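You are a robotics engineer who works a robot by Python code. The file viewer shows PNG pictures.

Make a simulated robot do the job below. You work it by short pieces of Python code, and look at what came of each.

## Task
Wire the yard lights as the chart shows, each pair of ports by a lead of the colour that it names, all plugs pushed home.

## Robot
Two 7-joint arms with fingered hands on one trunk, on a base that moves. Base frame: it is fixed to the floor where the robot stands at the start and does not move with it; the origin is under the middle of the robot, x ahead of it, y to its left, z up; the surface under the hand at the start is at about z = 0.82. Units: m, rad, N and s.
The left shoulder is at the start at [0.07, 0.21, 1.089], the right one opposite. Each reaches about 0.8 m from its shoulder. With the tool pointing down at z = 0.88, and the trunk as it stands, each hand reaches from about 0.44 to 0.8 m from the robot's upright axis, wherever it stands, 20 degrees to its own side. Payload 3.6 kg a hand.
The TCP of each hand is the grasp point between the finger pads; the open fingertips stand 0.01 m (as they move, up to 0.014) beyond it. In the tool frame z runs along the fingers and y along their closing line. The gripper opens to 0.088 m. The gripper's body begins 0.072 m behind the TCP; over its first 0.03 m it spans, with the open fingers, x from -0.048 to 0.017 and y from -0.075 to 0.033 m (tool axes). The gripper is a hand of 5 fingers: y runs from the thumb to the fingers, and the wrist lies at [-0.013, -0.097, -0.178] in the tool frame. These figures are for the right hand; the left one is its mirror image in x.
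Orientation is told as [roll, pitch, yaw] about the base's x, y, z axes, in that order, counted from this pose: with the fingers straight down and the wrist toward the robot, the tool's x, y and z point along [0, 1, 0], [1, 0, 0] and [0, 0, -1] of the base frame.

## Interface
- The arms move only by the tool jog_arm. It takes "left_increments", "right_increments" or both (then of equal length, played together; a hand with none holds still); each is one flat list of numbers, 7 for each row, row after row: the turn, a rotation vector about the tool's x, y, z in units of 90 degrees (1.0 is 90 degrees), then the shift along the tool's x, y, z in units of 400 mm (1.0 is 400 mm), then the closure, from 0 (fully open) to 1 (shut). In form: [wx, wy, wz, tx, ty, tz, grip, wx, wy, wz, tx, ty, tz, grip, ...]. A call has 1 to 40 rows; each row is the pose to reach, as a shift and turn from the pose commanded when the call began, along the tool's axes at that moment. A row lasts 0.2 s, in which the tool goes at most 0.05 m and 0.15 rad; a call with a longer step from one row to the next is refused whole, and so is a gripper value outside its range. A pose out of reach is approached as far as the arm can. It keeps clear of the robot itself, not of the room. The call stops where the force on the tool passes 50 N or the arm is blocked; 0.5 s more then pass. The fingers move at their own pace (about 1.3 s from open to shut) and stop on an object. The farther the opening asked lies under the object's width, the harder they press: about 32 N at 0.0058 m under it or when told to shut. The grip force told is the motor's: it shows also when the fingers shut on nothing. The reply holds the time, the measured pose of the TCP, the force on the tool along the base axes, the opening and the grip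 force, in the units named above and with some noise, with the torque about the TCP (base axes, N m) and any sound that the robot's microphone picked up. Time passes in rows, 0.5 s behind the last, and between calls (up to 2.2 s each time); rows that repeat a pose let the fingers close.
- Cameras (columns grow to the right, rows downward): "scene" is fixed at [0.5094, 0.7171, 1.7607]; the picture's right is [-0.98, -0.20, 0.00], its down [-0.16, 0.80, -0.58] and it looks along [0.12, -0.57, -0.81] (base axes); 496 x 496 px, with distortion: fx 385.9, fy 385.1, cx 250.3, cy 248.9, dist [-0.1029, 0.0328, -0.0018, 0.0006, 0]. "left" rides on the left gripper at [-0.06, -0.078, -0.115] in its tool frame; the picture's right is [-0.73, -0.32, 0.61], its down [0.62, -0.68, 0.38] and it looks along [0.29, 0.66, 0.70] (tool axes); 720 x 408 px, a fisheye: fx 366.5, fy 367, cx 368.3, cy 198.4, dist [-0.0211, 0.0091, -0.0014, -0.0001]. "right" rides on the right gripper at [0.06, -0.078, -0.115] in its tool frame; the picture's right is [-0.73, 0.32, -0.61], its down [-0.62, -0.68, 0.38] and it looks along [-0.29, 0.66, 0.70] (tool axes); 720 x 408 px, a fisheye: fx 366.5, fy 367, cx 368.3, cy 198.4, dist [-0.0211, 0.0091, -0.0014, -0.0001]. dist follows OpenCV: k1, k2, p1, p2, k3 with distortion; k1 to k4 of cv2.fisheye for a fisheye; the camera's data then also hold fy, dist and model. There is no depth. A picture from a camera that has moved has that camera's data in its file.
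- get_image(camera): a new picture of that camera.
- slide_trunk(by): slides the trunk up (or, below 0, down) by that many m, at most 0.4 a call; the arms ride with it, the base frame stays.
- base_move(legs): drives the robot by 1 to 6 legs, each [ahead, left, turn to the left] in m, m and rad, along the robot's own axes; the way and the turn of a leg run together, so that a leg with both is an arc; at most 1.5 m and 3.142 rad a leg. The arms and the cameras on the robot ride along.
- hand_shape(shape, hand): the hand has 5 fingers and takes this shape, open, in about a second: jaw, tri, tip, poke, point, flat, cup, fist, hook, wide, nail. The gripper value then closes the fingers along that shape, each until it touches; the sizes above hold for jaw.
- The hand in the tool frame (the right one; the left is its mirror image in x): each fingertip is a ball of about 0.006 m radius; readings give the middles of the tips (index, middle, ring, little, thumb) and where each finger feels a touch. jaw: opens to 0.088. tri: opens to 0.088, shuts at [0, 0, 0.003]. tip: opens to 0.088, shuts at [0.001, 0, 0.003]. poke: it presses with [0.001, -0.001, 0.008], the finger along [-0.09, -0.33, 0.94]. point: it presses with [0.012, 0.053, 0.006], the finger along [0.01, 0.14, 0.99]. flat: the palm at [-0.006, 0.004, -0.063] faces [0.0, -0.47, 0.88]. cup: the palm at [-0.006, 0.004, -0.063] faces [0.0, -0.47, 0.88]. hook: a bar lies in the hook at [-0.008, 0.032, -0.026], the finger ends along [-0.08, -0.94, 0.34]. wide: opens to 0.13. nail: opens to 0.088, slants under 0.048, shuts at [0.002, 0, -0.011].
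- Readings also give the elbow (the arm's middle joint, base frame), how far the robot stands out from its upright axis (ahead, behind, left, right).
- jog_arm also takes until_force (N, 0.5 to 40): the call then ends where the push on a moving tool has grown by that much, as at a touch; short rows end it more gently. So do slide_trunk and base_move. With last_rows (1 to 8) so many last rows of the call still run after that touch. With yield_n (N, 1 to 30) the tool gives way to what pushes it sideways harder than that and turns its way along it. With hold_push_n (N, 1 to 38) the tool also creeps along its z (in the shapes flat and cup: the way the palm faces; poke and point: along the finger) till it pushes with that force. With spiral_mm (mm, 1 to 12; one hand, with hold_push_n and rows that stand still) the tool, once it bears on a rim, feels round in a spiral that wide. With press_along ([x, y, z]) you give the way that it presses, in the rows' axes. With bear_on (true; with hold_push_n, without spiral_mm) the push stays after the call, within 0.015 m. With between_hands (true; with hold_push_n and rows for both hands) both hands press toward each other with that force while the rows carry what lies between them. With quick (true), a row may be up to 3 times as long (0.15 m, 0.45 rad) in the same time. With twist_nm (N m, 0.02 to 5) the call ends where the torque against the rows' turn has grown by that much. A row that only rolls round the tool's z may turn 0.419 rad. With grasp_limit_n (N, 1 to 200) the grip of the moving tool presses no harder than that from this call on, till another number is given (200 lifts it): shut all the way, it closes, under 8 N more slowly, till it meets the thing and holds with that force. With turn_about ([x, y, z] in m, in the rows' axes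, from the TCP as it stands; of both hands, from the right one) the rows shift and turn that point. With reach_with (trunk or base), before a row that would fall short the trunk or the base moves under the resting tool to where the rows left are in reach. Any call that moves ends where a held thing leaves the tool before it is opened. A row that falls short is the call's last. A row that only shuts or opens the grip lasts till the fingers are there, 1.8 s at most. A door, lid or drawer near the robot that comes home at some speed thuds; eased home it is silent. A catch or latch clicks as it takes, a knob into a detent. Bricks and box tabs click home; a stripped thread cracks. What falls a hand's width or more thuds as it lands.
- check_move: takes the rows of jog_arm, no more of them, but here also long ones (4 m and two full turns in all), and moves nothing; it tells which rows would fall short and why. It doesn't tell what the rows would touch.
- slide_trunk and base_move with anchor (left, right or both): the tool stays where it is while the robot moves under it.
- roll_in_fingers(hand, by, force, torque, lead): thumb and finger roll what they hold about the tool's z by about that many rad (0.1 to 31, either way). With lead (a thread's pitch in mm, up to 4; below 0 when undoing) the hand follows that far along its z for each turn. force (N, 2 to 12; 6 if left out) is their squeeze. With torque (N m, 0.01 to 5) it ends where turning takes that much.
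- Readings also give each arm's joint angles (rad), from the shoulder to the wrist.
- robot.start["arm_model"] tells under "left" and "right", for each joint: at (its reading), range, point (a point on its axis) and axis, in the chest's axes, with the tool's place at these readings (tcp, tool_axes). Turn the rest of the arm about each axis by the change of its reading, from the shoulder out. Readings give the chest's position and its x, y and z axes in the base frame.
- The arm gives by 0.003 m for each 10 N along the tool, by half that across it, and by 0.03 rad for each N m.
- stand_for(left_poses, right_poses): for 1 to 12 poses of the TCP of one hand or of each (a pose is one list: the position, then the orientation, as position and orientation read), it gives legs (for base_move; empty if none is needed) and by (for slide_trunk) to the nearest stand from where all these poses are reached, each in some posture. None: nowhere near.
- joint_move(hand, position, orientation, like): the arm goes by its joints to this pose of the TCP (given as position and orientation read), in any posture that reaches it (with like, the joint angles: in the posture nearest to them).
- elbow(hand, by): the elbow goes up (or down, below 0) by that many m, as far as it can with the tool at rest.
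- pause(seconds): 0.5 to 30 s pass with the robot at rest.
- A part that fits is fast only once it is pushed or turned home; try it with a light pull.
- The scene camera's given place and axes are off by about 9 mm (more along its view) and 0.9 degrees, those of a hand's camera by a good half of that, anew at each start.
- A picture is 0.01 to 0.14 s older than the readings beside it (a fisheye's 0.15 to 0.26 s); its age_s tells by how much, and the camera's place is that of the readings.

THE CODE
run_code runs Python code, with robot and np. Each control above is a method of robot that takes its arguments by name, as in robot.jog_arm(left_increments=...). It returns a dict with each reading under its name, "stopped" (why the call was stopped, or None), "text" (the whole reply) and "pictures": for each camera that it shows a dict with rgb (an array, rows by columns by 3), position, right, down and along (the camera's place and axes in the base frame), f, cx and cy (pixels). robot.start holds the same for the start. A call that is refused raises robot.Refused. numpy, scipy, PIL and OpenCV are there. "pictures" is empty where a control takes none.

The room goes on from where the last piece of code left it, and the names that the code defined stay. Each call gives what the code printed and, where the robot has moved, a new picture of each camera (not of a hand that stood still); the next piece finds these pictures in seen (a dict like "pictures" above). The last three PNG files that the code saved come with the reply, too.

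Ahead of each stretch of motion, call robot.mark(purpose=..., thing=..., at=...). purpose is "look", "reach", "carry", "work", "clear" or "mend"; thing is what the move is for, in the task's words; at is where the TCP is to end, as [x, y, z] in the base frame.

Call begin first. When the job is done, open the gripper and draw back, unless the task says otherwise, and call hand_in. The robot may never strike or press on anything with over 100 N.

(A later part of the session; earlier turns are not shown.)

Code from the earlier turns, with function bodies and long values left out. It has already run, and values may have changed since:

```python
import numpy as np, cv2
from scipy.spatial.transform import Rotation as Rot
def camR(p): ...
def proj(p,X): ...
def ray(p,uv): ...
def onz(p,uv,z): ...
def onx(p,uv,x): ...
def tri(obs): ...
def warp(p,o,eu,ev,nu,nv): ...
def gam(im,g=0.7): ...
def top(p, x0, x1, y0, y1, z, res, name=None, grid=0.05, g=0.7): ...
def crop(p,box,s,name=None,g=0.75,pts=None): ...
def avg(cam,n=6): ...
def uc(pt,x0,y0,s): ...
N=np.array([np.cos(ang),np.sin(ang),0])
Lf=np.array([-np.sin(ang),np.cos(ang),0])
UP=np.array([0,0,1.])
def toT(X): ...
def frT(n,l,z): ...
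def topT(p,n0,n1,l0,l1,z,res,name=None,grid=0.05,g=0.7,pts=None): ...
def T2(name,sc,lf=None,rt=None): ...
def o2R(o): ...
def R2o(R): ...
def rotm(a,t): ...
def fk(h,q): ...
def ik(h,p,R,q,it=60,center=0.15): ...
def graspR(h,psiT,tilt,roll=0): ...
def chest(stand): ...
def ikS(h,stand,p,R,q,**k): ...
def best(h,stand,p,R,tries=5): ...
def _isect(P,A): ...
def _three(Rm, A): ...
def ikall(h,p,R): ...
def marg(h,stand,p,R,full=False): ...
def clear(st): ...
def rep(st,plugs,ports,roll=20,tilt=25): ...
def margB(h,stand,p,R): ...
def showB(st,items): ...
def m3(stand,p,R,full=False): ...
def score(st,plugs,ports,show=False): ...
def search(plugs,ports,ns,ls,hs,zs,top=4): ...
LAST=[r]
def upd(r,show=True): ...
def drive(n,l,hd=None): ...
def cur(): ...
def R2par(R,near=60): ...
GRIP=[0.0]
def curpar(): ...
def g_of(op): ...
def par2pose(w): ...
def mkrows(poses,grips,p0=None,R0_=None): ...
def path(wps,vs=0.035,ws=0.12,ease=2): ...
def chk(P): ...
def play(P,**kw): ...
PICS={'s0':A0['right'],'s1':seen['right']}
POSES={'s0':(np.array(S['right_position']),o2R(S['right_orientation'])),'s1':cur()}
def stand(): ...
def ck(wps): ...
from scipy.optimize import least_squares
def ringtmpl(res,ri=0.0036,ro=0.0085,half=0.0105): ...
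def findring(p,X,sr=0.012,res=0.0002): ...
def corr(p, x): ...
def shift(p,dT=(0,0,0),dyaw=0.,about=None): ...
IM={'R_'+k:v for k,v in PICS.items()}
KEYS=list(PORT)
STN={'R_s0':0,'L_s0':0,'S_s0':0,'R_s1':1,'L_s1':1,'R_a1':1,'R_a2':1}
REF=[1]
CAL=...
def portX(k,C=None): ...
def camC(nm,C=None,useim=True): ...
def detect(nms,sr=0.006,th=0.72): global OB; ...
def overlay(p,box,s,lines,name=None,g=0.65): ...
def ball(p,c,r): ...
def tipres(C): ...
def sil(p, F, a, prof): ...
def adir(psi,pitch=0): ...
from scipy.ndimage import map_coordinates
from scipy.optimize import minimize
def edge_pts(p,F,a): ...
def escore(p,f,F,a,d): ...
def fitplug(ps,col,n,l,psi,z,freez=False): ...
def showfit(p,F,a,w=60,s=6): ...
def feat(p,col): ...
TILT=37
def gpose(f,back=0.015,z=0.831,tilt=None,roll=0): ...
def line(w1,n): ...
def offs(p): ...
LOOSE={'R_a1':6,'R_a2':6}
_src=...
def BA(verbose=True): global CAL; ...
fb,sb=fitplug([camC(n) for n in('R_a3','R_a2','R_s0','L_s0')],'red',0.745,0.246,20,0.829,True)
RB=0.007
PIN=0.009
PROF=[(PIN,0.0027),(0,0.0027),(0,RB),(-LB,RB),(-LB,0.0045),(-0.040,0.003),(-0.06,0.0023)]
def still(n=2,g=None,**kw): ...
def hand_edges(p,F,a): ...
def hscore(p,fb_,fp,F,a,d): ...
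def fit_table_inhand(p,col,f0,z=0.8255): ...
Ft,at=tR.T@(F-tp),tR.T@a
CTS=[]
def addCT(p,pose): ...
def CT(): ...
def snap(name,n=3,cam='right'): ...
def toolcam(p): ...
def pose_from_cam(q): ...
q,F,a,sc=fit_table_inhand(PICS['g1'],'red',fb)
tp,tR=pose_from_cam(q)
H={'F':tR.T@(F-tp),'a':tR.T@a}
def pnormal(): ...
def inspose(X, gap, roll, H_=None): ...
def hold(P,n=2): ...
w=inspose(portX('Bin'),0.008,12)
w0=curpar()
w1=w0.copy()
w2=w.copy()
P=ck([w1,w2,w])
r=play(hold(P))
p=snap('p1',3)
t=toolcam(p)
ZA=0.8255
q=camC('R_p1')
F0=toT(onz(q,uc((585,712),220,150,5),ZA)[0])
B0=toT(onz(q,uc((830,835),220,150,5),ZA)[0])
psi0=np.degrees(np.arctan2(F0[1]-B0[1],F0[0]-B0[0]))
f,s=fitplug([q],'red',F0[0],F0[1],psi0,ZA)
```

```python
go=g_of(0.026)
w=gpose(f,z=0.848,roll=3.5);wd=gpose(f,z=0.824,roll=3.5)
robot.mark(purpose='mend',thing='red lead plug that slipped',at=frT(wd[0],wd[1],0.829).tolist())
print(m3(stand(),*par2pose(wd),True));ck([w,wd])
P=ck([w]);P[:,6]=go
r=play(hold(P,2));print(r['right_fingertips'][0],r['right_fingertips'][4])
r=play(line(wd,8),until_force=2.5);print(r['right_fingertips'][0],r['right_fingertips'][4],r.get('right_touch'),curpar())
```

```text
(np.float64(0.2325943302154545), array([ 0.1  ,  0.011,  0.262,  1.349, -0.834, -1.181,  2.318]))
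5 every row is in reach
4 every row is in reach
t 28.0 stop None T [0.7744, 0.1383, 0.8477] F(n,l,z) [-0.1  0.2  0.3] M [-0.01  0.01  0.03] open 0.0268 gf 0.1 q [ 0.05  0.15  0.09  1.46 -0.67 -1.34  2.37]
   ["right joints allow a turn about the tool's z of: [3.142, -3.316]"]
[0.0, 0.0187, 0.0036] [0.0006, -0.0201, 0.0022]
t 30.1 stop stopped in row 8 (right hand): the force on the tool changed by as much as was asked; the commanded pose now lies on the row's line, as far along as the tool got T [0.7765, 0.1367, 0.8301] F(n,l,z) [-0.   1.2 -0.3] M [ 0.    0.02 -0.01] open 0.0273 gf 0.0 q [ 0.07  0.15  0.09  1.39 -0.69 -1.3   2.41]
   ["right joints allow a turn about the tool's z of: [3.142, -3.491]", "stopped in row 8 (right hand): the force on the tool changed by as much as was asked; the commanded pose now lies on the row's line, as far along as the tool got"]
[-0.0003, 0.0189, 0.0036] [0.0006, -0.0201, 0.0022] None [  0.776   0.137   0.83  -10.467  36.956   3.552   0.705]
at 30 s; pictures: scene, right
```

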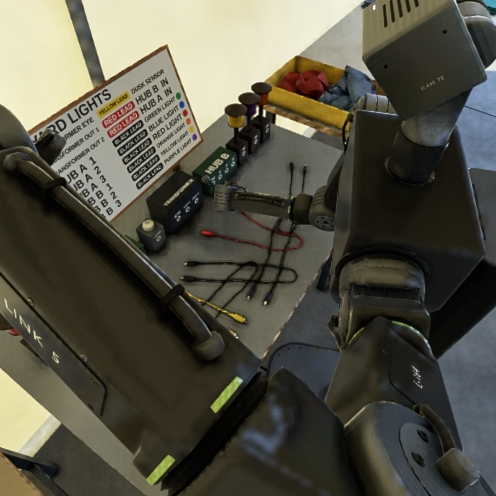

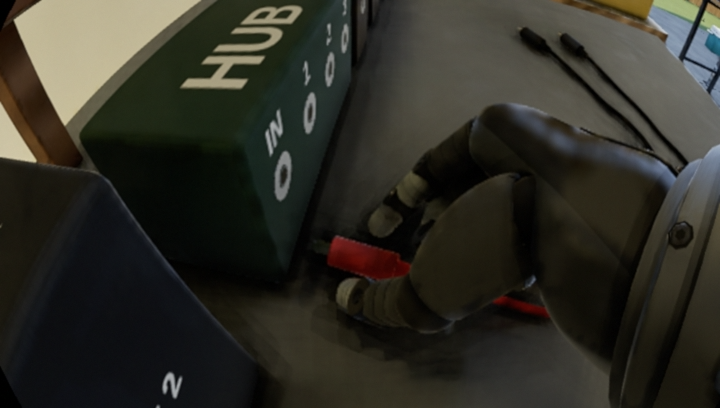

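```python
def tips(r=None):
    r=r or LAST[0];th=np.radians(TILT);B=np.array([[np.cos(th),0,np.sin(th)],[0,1,0],[np.sin(th),0,-np.cos(th)]])
    f=r['right_fingertips'];t=r.get('right_touch')
    print('  (fwd,y,up) mm idx',(B@f[0]*1000).round(1),'thumb',(B@f[4]*1000).round(1),'touch',None if not t else [None if x is None else (B@x*1000).round(1).tolist() for x in t])
w=curpar();w[2]=0.8278
r=play(hold(line(w,1),2));tips()
r=still(2,1.0,grasp_limit_n=7);tips()
p=snap('g2',3);crop(p,(270,190,450,340),6,'a.png',g=0.55)
```

```text
t 30.9 stop None T [0.7754, 0.136, 0.831] F(n,l,z) [-2.4 -0.5  5.2] M [-0.11  0.02 -0.02] open 0.0249 gf 0.0 q [ 0.07  0.15  0.09  1.38 -0.7  -1.3   2.42]
   ["right joints allow a turn about the tool's z of: [3.142, -3.491]"]
  (fwd,y,up) mm idx [ 2.3 17.4 -3.1] thumb [  1.8 -20.1  -1.4] touch [[2.7, 19.7, -10.2], None, None, None, None]
t 32.7 stop None T [0.776, 0.1359, 0.83] F(n,l,z) [-0.1 -0.5  4.1] M [-0.04  0.    0.  ] open 0.0102 gf 6.7 q [ 0.07  0.15  0.09  1.38 -0.69 -1.3   2.42]
   ["right joints allow a turn about the tool's z of: [3.142, -3.491]"]
  (fwd,y,up) mm idx [ 2.6  7.4 -2.1] thumb [  1.7 -12.2  -1.7] touch [[3.9, 6.0, -4.6], None, None, None, [1.3, -8.0, -2.4]]
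at 33 s; pictures: scene, right, a.png
```

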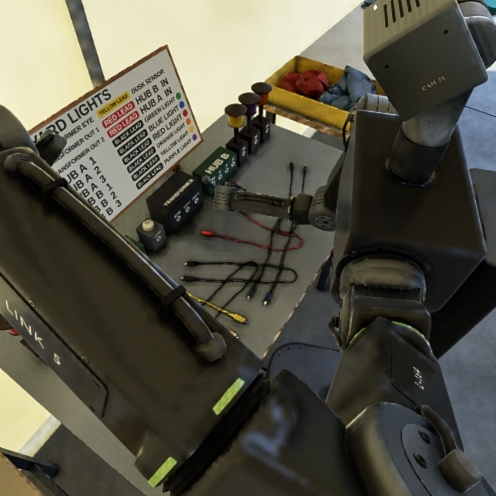

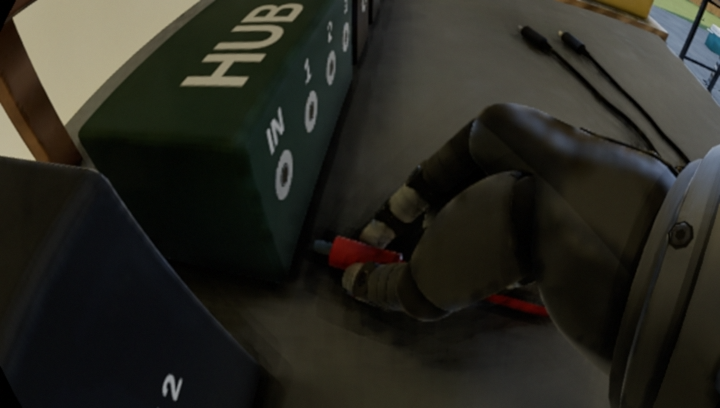

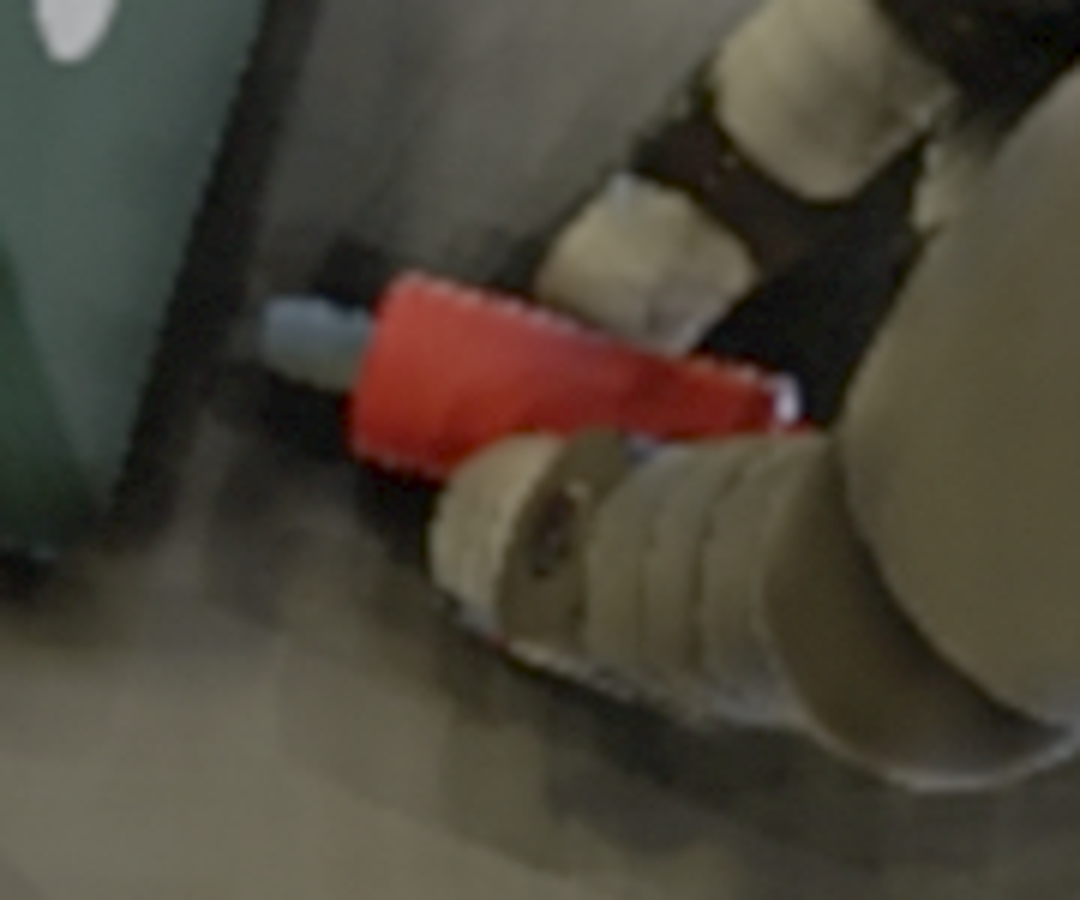

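```python
def fit_hand(p,col,H0,ymid=None,yaw=None):
    # one view: slide along the axis, height and pitch; sideways place and yaw stay as given
    t=toolcam(p);f1=feat(t,col);f2=t['rgb'][...,1].astype(float)/100
    Y=np.array([0,1.,0]);a0=H0['a'].copy();F0=H0['F'].copy()
    if yaw is not None:a0[1]=yaw;a0/=np.linalg.norm(a0)
    if ymid is not None:F0[1]=ymid+a0[1]*0.016
    u=np.cross(a0,Y);u/=np.linalg.norm(u)
    def mk(x):
        a=a0+u*x[2]*0.05;a/=np.linalg.norm(a);return F0+a0*x[0]*1e-3+u*x[1]*1e-3,a
    def c(x,d): return -hscore(t,f1,f2,*mk(x),d)
    best=None
    for x in [np.zeros(3),np.array([0,3.,2]),np.array([0,-3.,-2]),np.array([2.5,0,0]),np.array([-2.5,0,0])]:
        for d in (0.003,0.001):
            s=minimize(c,x,args=(d,),method='Nelder-Mead',options=dict(initial_simplex=np.vstack([x,x+np.eye(3)*1.0]),xatol=0.02,fatol=1e-5));x=s.x
        if best is None or s.fun<best.fun:best=s
    F,a=mk(best.x);return {'F':F,'a':a,'s':-best.fun}
def hshow(H_,tag=''):
    th=np.radians(TILT);B=np.array([[np.cos(th),0,np.sin(th)],[0,1,0],[np.sin(th),0,-np.cos(th)]])
    F=B@H_['F']*1000;a=B@H_['a'];G=F-a*(F[0]-2)/a[0]
    print(tag,'front (fwd,y,up)',F.round(1),'at tips',G.round(1),'pitch %.1f yaw %.1f'%(np.degrees(np.arcsin(a[2])),np.degrees(np.arcsin(a[1]))),'score %.2f'%H_.get('s',0))
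def hpic(p,H_,name='a.png',g=0.55):
    t=toolcam(p);return overlay(t,(230,170,440,330),5,[(sil(t,H_['F'],H_['a'],PROF),(0,255,255))],name,g)
q,F,a,sc=fit_table_inhand(PICS['g2'],'red',f,0.826);tp,tR=pose_from_cam(q);H={'F':tR.T@(F-tp),'a':tR.T@a,'s':sc};hshow(H,'on table')
robot.mark(purpose='carry',thing='red lead plug to HUB B IN',at=frT(0.79,0.128,0.868).tolist())
w=curpar();w[2]=0.842;w[0]-=0.003
r=play(hold(line(w,2),2));tips()
p=snap('g3',3);H1=fit_hand(p,'red',H);hshow(H1,'lifted');hpic(p,H1)
```

```text
on table front (fwd,y,up) [16.8 -0.7 -5.2] at tips [ 2.  -1.  -5.1] pitch -0.1 yaw 1.1 score 0.51
t 33.8 stop None T [0.7728, 0.1373, 0.8409] F(n,l,z) [-0.3 -0.1  0.4] M [0. 0. 0.] open 0.0102 gf 2.6 q [ 0.05  0.14  0.09  1.44 -0.68 -1.33  2.38]
   ["right joints allow a turn about the tool's z of: [3.142, -3.491]"]
  (fwd,y,up) mm idx [ 2.3  8.9 -1.9] thumb [  0.9 -12.6  -1.7] touch [[1.6, 4.3, -2.5], None, None, None, [0.4, -8.5, -2.8]]
lifted front (fwd,y,up) [16.3 -0.7 -5.8] at tips [ 2.  -1.  -5.6] pitch -0.7 yaw 1.1 score 0.49
at 34 s; pictures: scene, right, a.png
```

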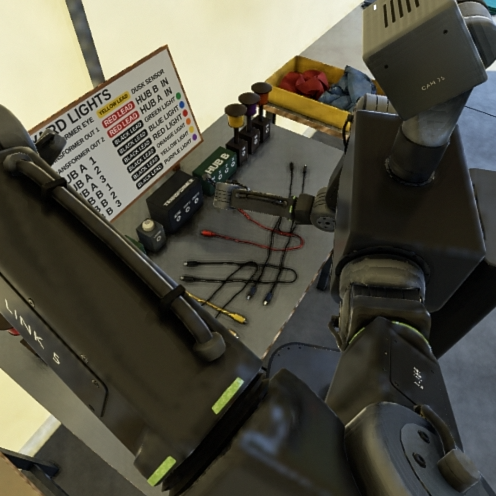

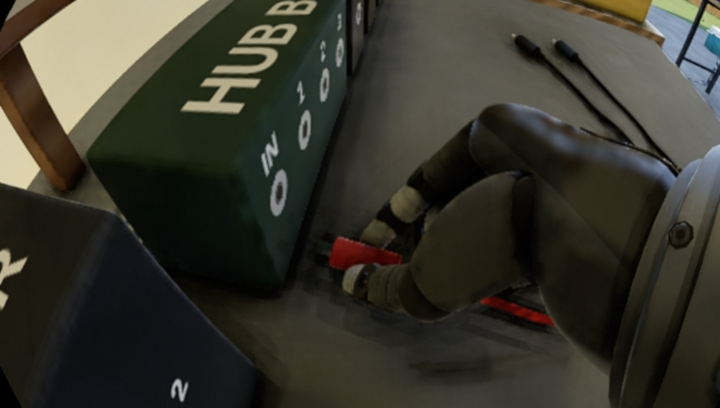

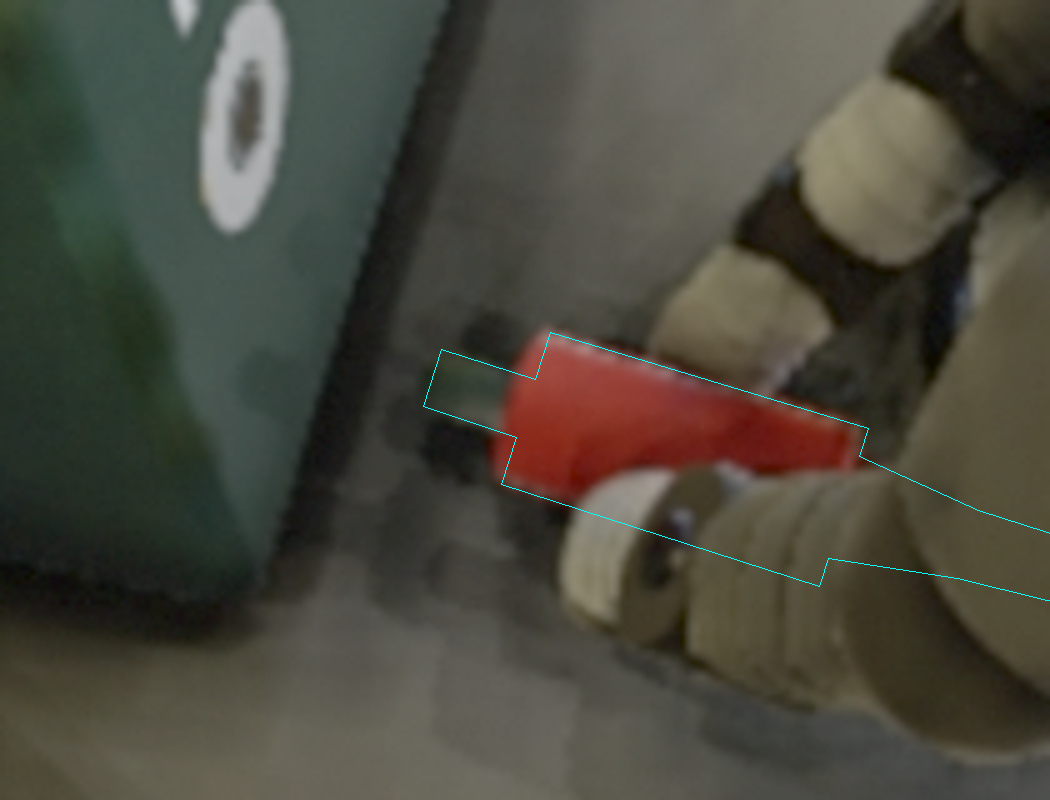

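```python
r=still(4,1.0,grasp_limit_n=8);tips()
p=snap('g4',3);H2=fit_hand(p,'red',H1);hshow(H2,'firmed');hpic(p,H2)
```

```text
t 34.7 stop None T [0.7728, 0.1373, 0.841] F(n,l,z) [-0.6  0.2  0.1] M [-0.01  0.05 -0.02] open 0.0083 gf 3.8 q [ 0.05  0.14  0.09  1.44 -0.68 -1.33  2.38]
   ["right joints allow a turn about the tool's z of: [3.142, -3.491]"]
  (fwd,y,up) mm idx [ 3.3  9.  -2.7] thumb [  0.9 -12.6  -1.7] touch [[2.8, 4.6, -3.2], None, None, None, [1.9, -8.2, -3.6]]
firmed front (fwd,y,up) [16.7 -0.7 -6.5] at tips [ 2.  -1.  -6.1] pitch -1.4 yaw 1.1 score 0.51
at 35 s; pictures: scene, a.png
```

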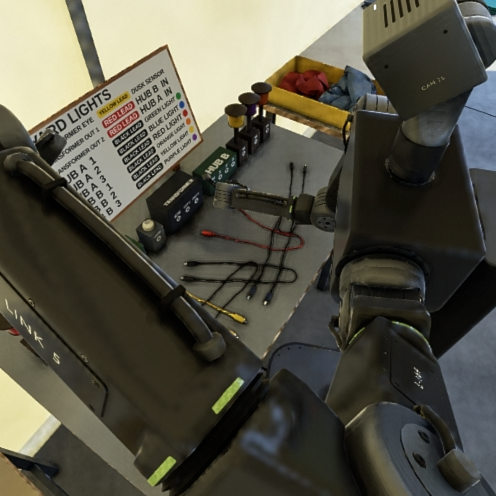

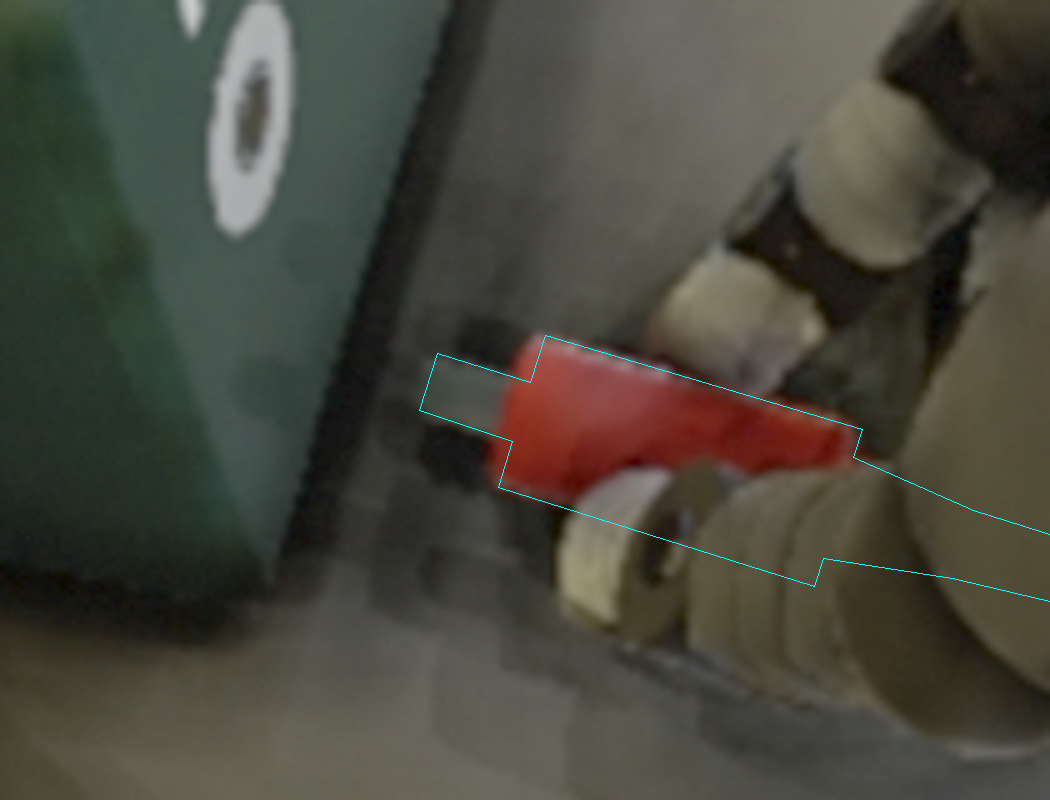

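```python
def ymid():
    t=LAST[0].get('right_touch');return (t[0][1]+t[4][1])/2
H=fit_hand(PICS['g4'],'red',H2,ymid=-0.0018,yaw=0.01);hshow(H)
w=inspose(portX('Bin'),0.006,8);print(w)
P=ck([w]);r=play(hold(P));tips()
def portfix(p,keys=None,sr=0.005):
    # the camera's pose corrected on the port rings; returns it and the rings' offsets
    q=corr(p,CAL['mount']['R']);ob=[]
    for k in keys or KEYS:
        X=portX(k);v=np.array(q['position'])-X
        if -(v@N)/np.linalg.norm(v)<0.12 or np.linalg.norm(v)>0.32: continue
        Y,c,im=findring(q,X,sr)
        if Y is not None and c>0.86: ob.append((k,X,proj(q,Y)[0],toT(Y-X)[1:]*1000,c))
    if not ob: return q,ob
    XS=np.array([o[1] for o in ob]);UV=np.array([o[2] for o in ob])
    s=least_squares(lambda x:np.r_[((proj(corr(q,x),XS)-UV)/0.15).ravel(),x/np.array([.002]*3+[.0007]*3)],np.zeros(6),x_scale=0.001,loss='soft_l1')
    return corr(q,s.x),ob
def lineup(p,k,col,H0,name='a.png',ym=None):
    Hn=fit_hand(p,col,H0,ymid=ymid() if ym is None else ym);hshow(Hn)
    q,ob=portfix(p);print('  rings',[(o[0],o[3].round(1).tolist(),round(o[4],2)) for o in ob])
    tp,tR=pose_from_cam(q);tip=tp+tR@(Hn['F']+PIN*Hn['a']);a=toT(tR@Hn['a']);X=portX(k)
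    e=toT(X-tip);print('  port - tip (n,l,z) mm',(e*1000).round(1),'axis yaw %.1f pitch %.1f'%(np.degrees(a[1]),np.degrees(a[2])),'| seen TCP - read',(toT(tp-cur()[0])*1000).round(1))
    t=np.linspace(0,2*np.pi,40)[:,None];nn=pnormal()
    overlay(q,(230,170,440,330),5,[(sil(q,tp+tR@Hn['F'],tR@Hn['a'],PROF),(0,255,255)),(X+0.0096*(np.cos(t)*Lf+np.sin(t)*UP),(255,0,255)),(np.array([X,X-0.02*nn]),(255,0,255))],name,0.55)
    return Hn,e,a
p=snap('p2',3);H,e,a=lineup(p,'Bin','red',H)
```

```text
front (fwd,y,up) [16.4 -1.6 -5. ] at tips [ 2.  -1.8 -4.9] pitch -0.3 yaw 0.6 score 0.51
[ 0.778  0.127  0.87   0.03  37.346  7.997  1.   ]
4 every row is in reach
t 36.2 stop None T [0.7789, 0.1268, 0.8709] F(n,l,z) [ 0.2 -0.  -0.8] M [ 0.01 -0.04  0.01] open 0.0082 gf 3.7 q [-0.04  0.22  0.14  1.64 -0.47 -1.25  2.17]
   ["right joints allow a turn about the tool's z of: [2.793, -3.316]"]
  (fwd,y,up) mm idx [ 3.3  9.  -2.7] thumb [  0.9 -12.6  -1.7] touch [[3.0, 5.0, -3.3], None, None, None, [1.4, -7.5, -3.4]]
 front (fwd,y,up) [16.4 -1.1 -5. ] at tips [ 2.  -1.2 -5.5] pitch 2.2 yaw 0.6 score 0.49
  rings [('Bin', [1.0, 3.9], 0.95), ('B1', [1.8, 3.9], 0.94), ('B2', [2.3, 4.0], 0.94), ('B3', [3.0, 4.0], 0.9)]
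  port - tip (n,l,z) mm [ 5.9  1.7 -0.1] axis yaw -0.9 pitch 2.3 | seen TCP - read [-0.6 -0.6 -0.6]
at 36 s; pictures: scene, right, a.png
```

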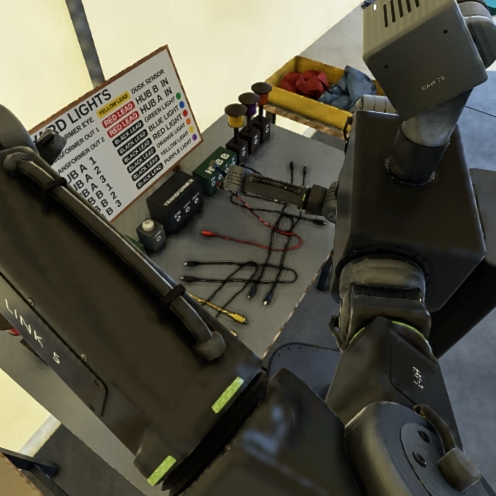

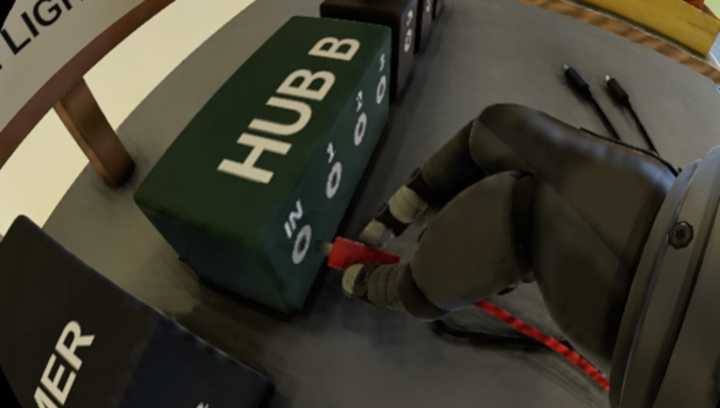

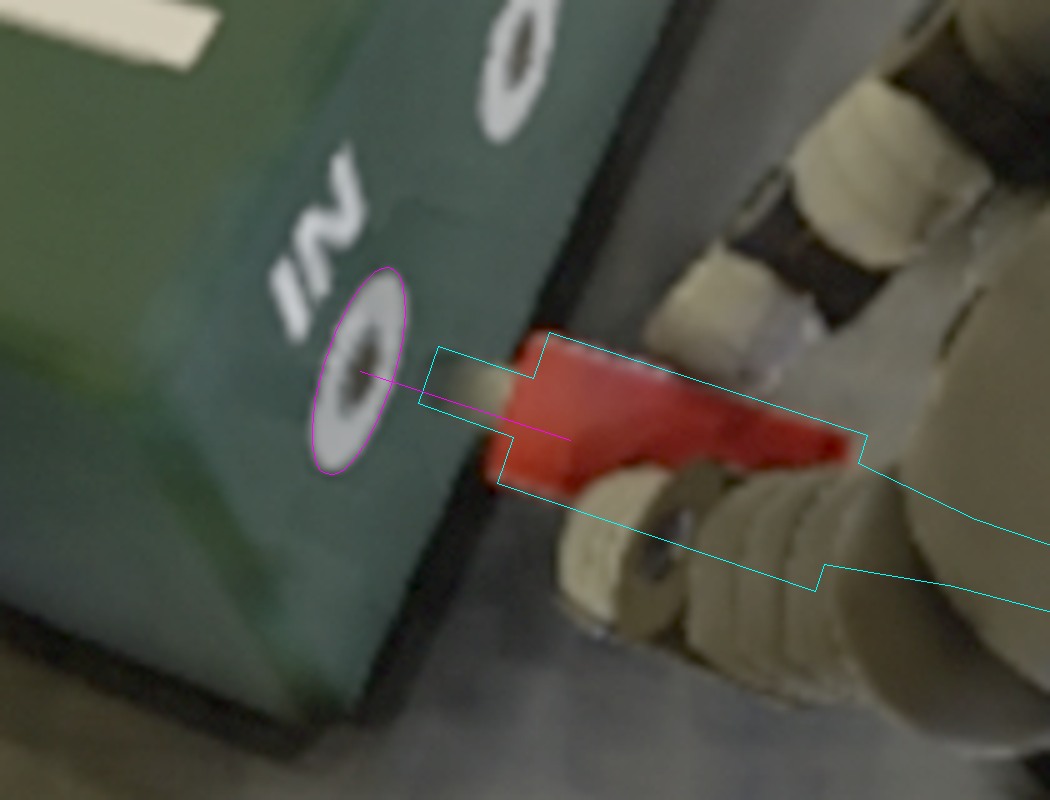

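```python
_c,_R=CT();CTF=(np.array([0.06,-0.078,-0.115]),_R.copy())
def CT(): return CTF
def repose(p,pose):
    tp,tR=pose;q=dict(p);q['position']=tp+tR@CTF[0];q['right'],q['down'],q['along']=CTF[1]@tR.T;return q
for k in PICS: PICS[k]=repose(PICS[k],POSES[k])
def snap(name,n=3):
    p,_=avg('right',n);POSES[name]=cur();PICS[name]=repose(p,POSES[name]);return PICS[name]
for k in PICS:
    if k not in('tip','s1'): IM['R_'+k]=PICS[k];STN.setdefault('R_'+k,1)
CAL['im']={k:v for k,v in CAL['im'].items() if k[0]!='R'}
LOOSE.update({'L_s0':2.5,'L_s1':2.5});exec(_src.replace('[.0004]*3','[.0003]*3'))
detect(['R_g2','R_g4','R_p2'],th=0.85);BA();print({k:(v*1000).round(1).tolist() for k,v in CAL['im'].items()})
def portfix(p,keys=None,sr=0.005):
    q=corr(p,CAL['mount']['R']);ob=[]
    if STNOW[0]!=REF[0]: raise RuntimeError('stand')
    for k in keys or KEYS:
        X=portX(k);v=np.array(q['position'])-X
        if -(v@N)/np.linalg.norm(v)<0.12 or np.linalg.norm(v)>0.32: continue
        Y,c,im=findring(q,X,sr)
        if Y is not None and c>0.88: ob.append((k,X,proj(q,Y)[0],toT(Y-X)[1:]*1000,c))
    if not ob: return q,ob
    XS=np.array([o[1] for o in ob]);UV=np.array([o[2] for o in ob])
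    s=least_squares(lambda x:np.r_[((proj(corr(q,x),XS)-UV)/0.2).ravel(),x/np.array([.002]*3+[.0004]*3)],np.zeros(6),x_scale=0.001,loss='soft_l1')
    return corr(q,s.x),ob
STNOW=[1]
H,e,a=lineup(PICS['p2'],'Bin','red',H,ym=-0.0016)
for k,ff in (('g1',fb),('g2',f)):
    q,F,a_,sc=fit_table_inhand(PICS[k],'red',ff,0.8262);tp,tR=pose_from_cam(q);hshow({'F':tR.T@(F-tp),'a':tR.T@a_,'s':sc},k)
print(fitplug([camC(n) for n in('R_a3','R_g1','R_a1','R_s0','L_s0')],'red',0.729,0.290,20,0.826,True))
```

```text
R_g2 ['Bin [0.5 1.4] 0.97', 'B1 [0.7 1.5] 0.96', 'B2 [0.9 1.8] 0.92']
R_g4 ['Bin [2.4 2. ] 0.97', 'B1 [2.9 2.2] 0.95', 'B2 [3.4 2.3] 0.92', 'B3 [4.3 2.4] 0.86']
R_p2 ['Bin [1.4 3.2] 0.95', 'B1 [1.9 3.1] 0.95', 'B2 [2.2 3.2] 0.94', 'B3 [2.6 3.1] 0.91']
rms {'L_s0': 0.04, 'L_s1': 0.04, 'R_a1': 0.02, 'R_a2': 0.03, 'R_a3': 0.06, 'R_g1': 0.06, 'R_g2': 0.04, 'R_g4': 0.05, 'R_p1': 0.06, 'R_p2': 0.05, 'R_s0': 0.04, 'S_s0': 0.03}
mount R [-6.306  0.838  6.159 -2.533  4.369 -2.403] sd [1.606 2.704 2.661 0.662 0.796 1.31 ]
st {0: array([-0.584, -1.666, -0.399,  0.21 ])} line [0.8111, 0.0053, 0.8658] [0.845 3.067 1.267] dn [-0.036  0.017  0.011  0.002 -0.032  0.051  0.015 -0.038 -0.01   0.018]
{'red': 0.8278, 'green': 0.748, 'blue': 0.6682, 'Ain': 0.6002, 'A1': 0.5623, 'A2': 0.5242, 'A3': 0.4863, 'dusk': 0.4063, 'eye': 0.3132, 'o1': 0.2681, 'o2': 0.2231, 'Bin': 0.13, 'B1': 0.0919, 'B2': 0.0537, 'B3': 0.0156, 'yellow': -0.0525, 'purple': -0.1324, 'orange': -0.2134} 1.0707226145522035
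{'L_s0': [1.2, -0.8, -0.0, 0.1, -0.1, -0.0], 'L_s1': [-4.3, 0.8, 1.2, 0.1, 0.1, 0.1], 'R_a1': [1.7, -1.0, 2.2, 0.4, -0.2, 0.9], 'R_a2': [-2.0, 1.8, -0.4, -0.0, 0.6, -0.8], 'R_a3': [-0.2, 1.1, 1.0, 0.5, -0.1, -0.1], 'R_g1': [1.1, -0.4, 1.2, -0.8, 0.0, -0.2], 'R_g2': [-1.1, -1.1, 0.4, -0.3, 0.2, -0.1], 'R_g4': [1.2, 0.3, 0.3, 0.1, -0.5, 0.2], 'R_p1': [-0.9, 0.0, -1.5, 0.1, 0.1, 0.2], 'R_p2': [-0.6, 0.1, -1.3, 0.1, 0.1, 0.0], 'R_s0': [0.6, -0.3, 0.5, 0.0, -0.0, -0.0], 'S_s0': [0.3, 0.3, -0.1, -0.0, 0.0, -0.0]}
 front (fwd,y,up) [16.3 -1.4 -4.4] at tips [ 2.  -1.6 -4.9] pitch 2.1 yaw 0.6 score 0.48
  rings [('Bin', [0.1, 0.7], 0.96), ('B1', [0.2, 0.5], 0.96), ('B2', [0.1, 0.5], 0.94), ('B3', [-0.0, 0.3], 0.91)]
  port - tip (n,l,z) mm [ 6.2  1.2 -1.3] axis yaw -0.8 pitch 2.3 | seen TCP - read [-0.2  0.  -0.2]
g1 front (fwd,y,up) [18.8 -2.1 -4. ] at tips [ 2. -2. -4.] pitch 0.0 yaw -0.5 score 0.70
g2 front (fwd,y,up) [16.6 -1.3 -3.9] at tips [ 2.  -1.6 -3.9] pitch -0.1 yaw 1.2 score 0.51
(array([ 0.731,  0.293, 20.208,  0.826]), np.float64(0.5116311677531054))
at 36 s; pictures: a.png
```

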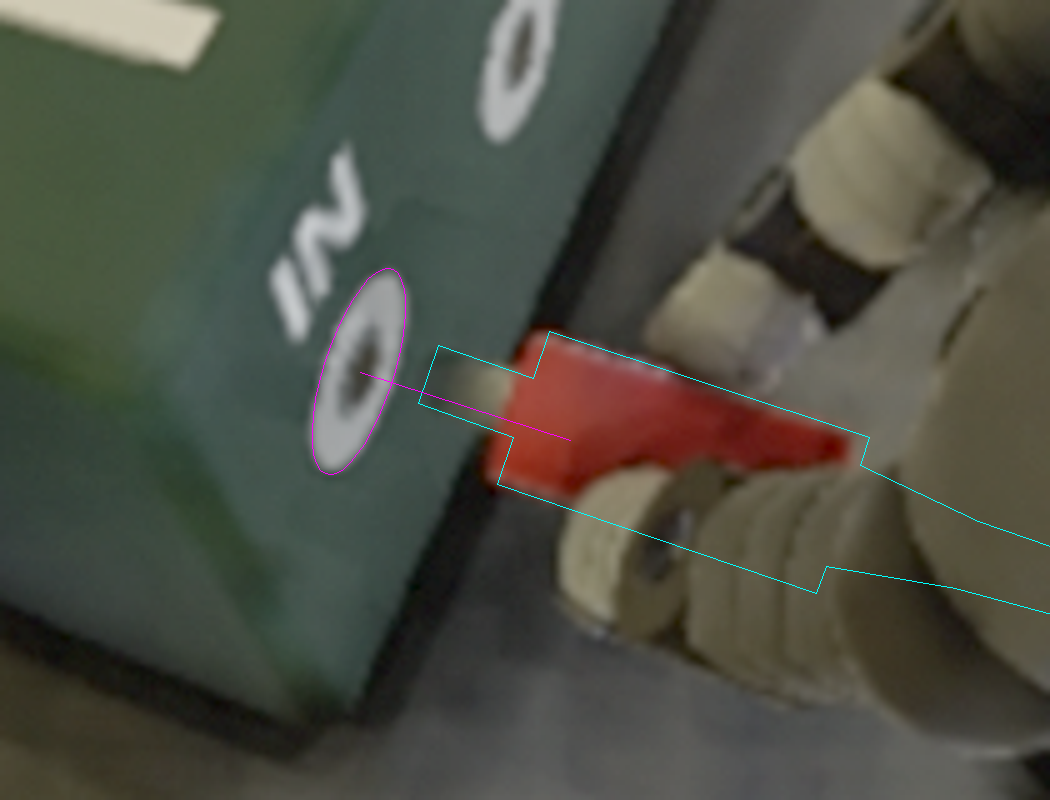

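```python
def advance(e,depth,step=0.002,dpitch=0,dyaw=0,lead=2):
    # rows: take up the sideways error in the first rows, go straight in after that
    p0,R0_=cur();nn=pnormal();tot=e[0]+depth;n=max(int(np.ceil(abs(tot)/step)),lead);poses=[]
    tip=R0_@(H['F']+PIN*H['a'])
    for i in range(1,n+1):
        u=min(1,i/lead);Rr=rotm(UP,np.radians(dyaw)*u)@rotm(-Lf,np.radians(dpitch)*u)
        poses.append((p0+tip-Rr@tip+nn*tot*i/n+u*(e[1]*Lf+e[2]*UP),Rr@R0_))
    return mkrows(poses,[GRIP[0]]*n)
def depth():
    tp,tR=cur();e=toT(portX(KNOW[0])-(tp+tR@(H['F']+PIN*H['a'])));return e
KNOW=['Bin']
robot.mark(purpose='work',thing='red lead plug into HUB B IN',at=frT(*inspose(portX('Bin'),-0.009,8)[:3]).tolist())
r=upd(robot.jog_arm(right_increments=advance(e,0.011,dpitch=-2),until_force=4));tips();print(depth()*1000)
p=snap('i1',3);H1,e1,a1=lineup(p,'Bin','red',H,ym=-0.0016)
```

```text
t 38.4 stop stopped in row 9 (right hand): the held thing left the tool; the commanded pose is now the measured one T [0.791, 0.1284, 0.8723] F(n,l,z) [-0.  -0.8  0.1] M [-0.02 -0.01  0.04] open 0.0 gf 0.1 q [ 0.02  0.23  0.14  1.58 -0.45 -1.28  2.14]
   ["right joints allow a turn about the tool's z of: [2.967, -1.745]", 'stopped in row 9 (right hand): the held thing left the tool; the commanded pose is now the measured one']
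  (fwd,y,up) mm idx [ 2.7  4.1 -3. ] thumb [ 2.1 -8.2 -1.7] touch None
[-5.916 -0.307 -1.896]
 front (fwd,y,up) [14.7 -1.4 13.3] at tips [ 2.  -1.6 19.7] pitch -26.6 yaw 0.5 score 0.18
  rings [('Bin', [-0.7, -1.6], 0.92), ('B1', [-1.2, -1.1], 0.91)]
  port - tip (n,l,z) mm [ -4.2   1.5 -14.9] axis yaw 3.1 pitch -27.1 | seen TCP - read [ 0.4 -0.  -0.3]
at 38 s; pictures: scene, right, a.png
```

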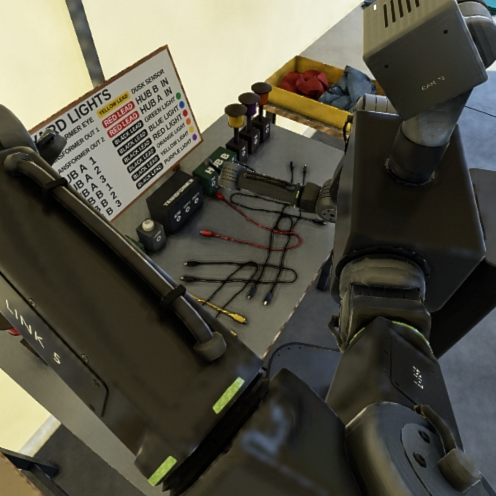

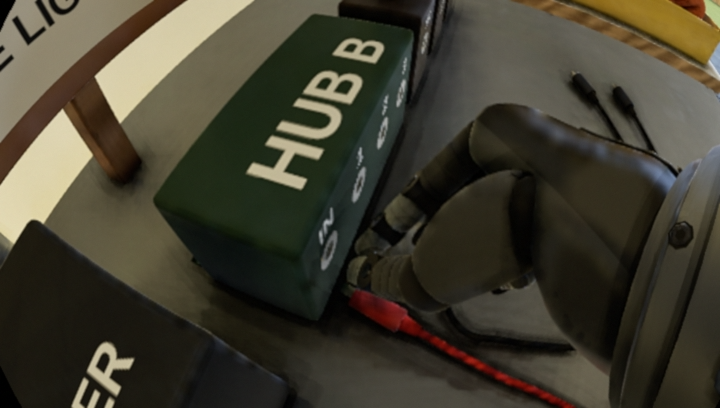

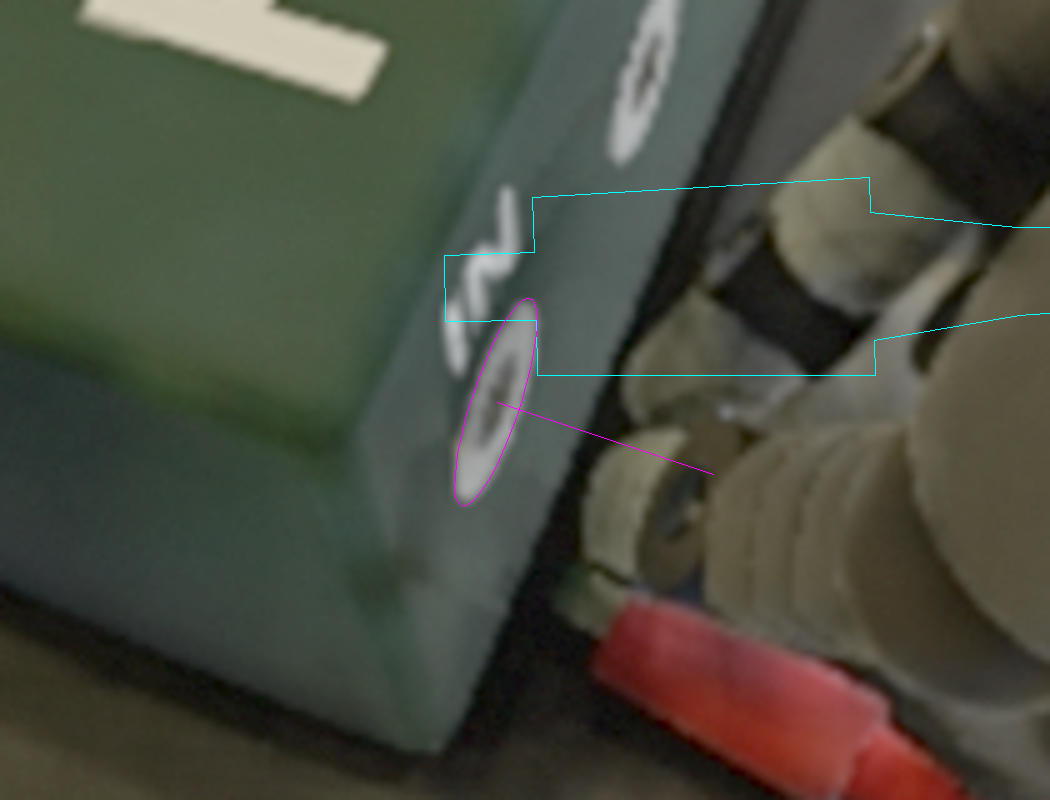

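```python
robot.mark(purpose='mend',thing='red lead plug that slipped',at=frT(0.772,0.14,0.83).tolist())
r=upd(robot.hand_shape(shape='nail',hand='right'));GRIP[0]=0.0;tips();print(r['right_fingertips'])
p=snap('m1',3);q,ob=portfix(p)
topT(q,0.70,0.83,0.06,0.20,0.8262,0.0002,'a.png',grid=0.01)
```

```text
t 39.4 stop None T [0.7909, 0.1284, 0.8718] F(n,l,z) [ 0.2  0.2 -0.4] M [-0.    0.01  0.  ] open 0.0787 gf 0.1 q [ 0.02  0.23  0.14  1.58 -0.45 -1.28  2.14]
  (fwd,y,up) mm idx [ 2.6 44.6 -1.2] thumb [  0.7 -47.7  -1.8] touch None
[[0.0014, 0.0446, 0.0025], [-0.0073, -0.0024, -0.0387], [-0.0207, -0.0062, -0.0461], [-0.0298, -0.0069, -0.0521], [-0.0005, -0.0477, 0.0019]]
at 40 s; pictures: scene, right, a.png
```

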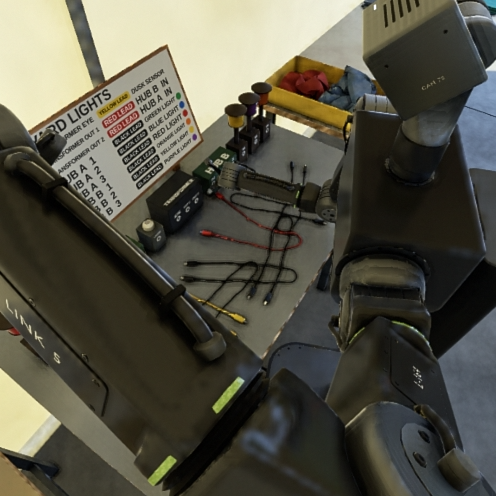

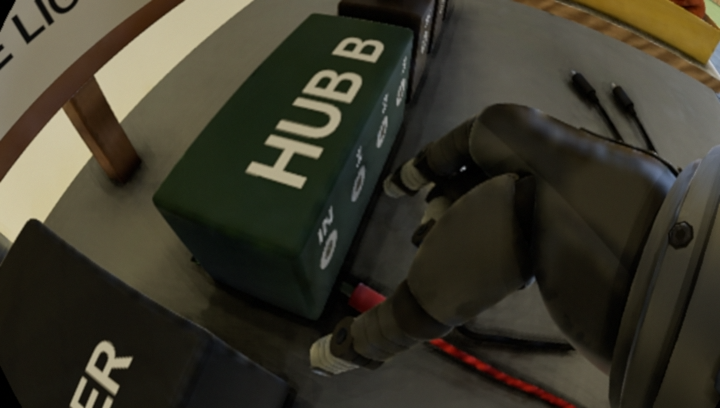

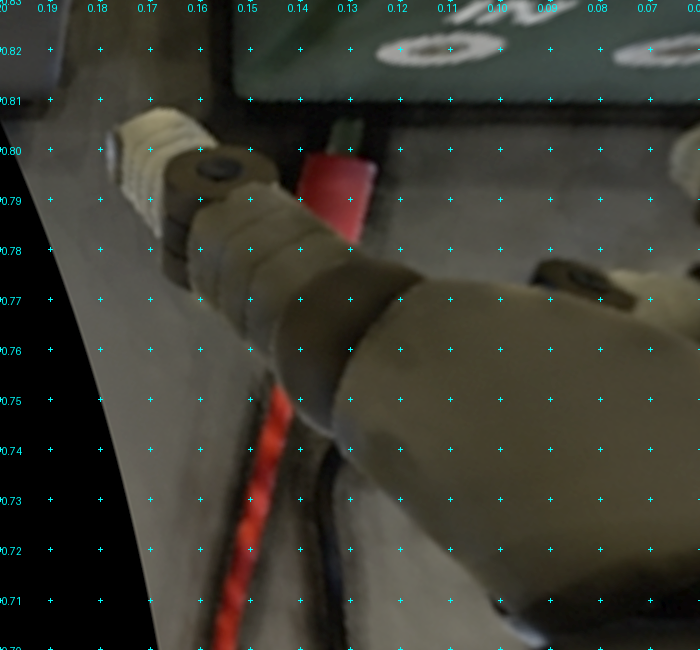

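```python
ZA=0.8262
q1,_=portfix(PICS['i1'])
f,s=fitplug([q1],'red',0.797,0.1315,-14,ZA);print(f,s)
w=gpose(f,z=0.846,roll=2,back=0.013)
P=ck([w]);P[:,6]=go
r=play(hold(P,3));tips();print(r['right_fingertips'])
p=snap('m2',3);q,ob=portfix(p)
crop(p,(270,150,500,360),5,'a.png',g=0.55)
```

```text
[ 0.798  0.134 -9.426  0.826] 0.36406764908833567
4 every row is in reach
t 41.5 stop None T [0.7832, 0.1382, 0.8455] F(n,l,z) [-0.4 -0.   1. ] M [0.01 0.03 0.  ] open 0.0269 gf 0.0 q [ 0.09  0.14  0.09  1.41 -0.71 -1.32  2.37]
   ["right joints allow a turn about the tool's z of: [3.316, -3.316]"]
  (fwd,y,up) mm idx [-4.6 19.1 10.1] thumb [ -5.  -19.8  10.4] touch None
[[0.0024, 0.0191, -0.0109], [-0.0079, -0.0033, -0.0398], [-0.0207, -0.0062, -0.0461], [-0.0297, -0.0075, -0.0512], [0.0023, -0.0198, -0.0113]]
at 41 s; pictures: scene, right, a.png
```

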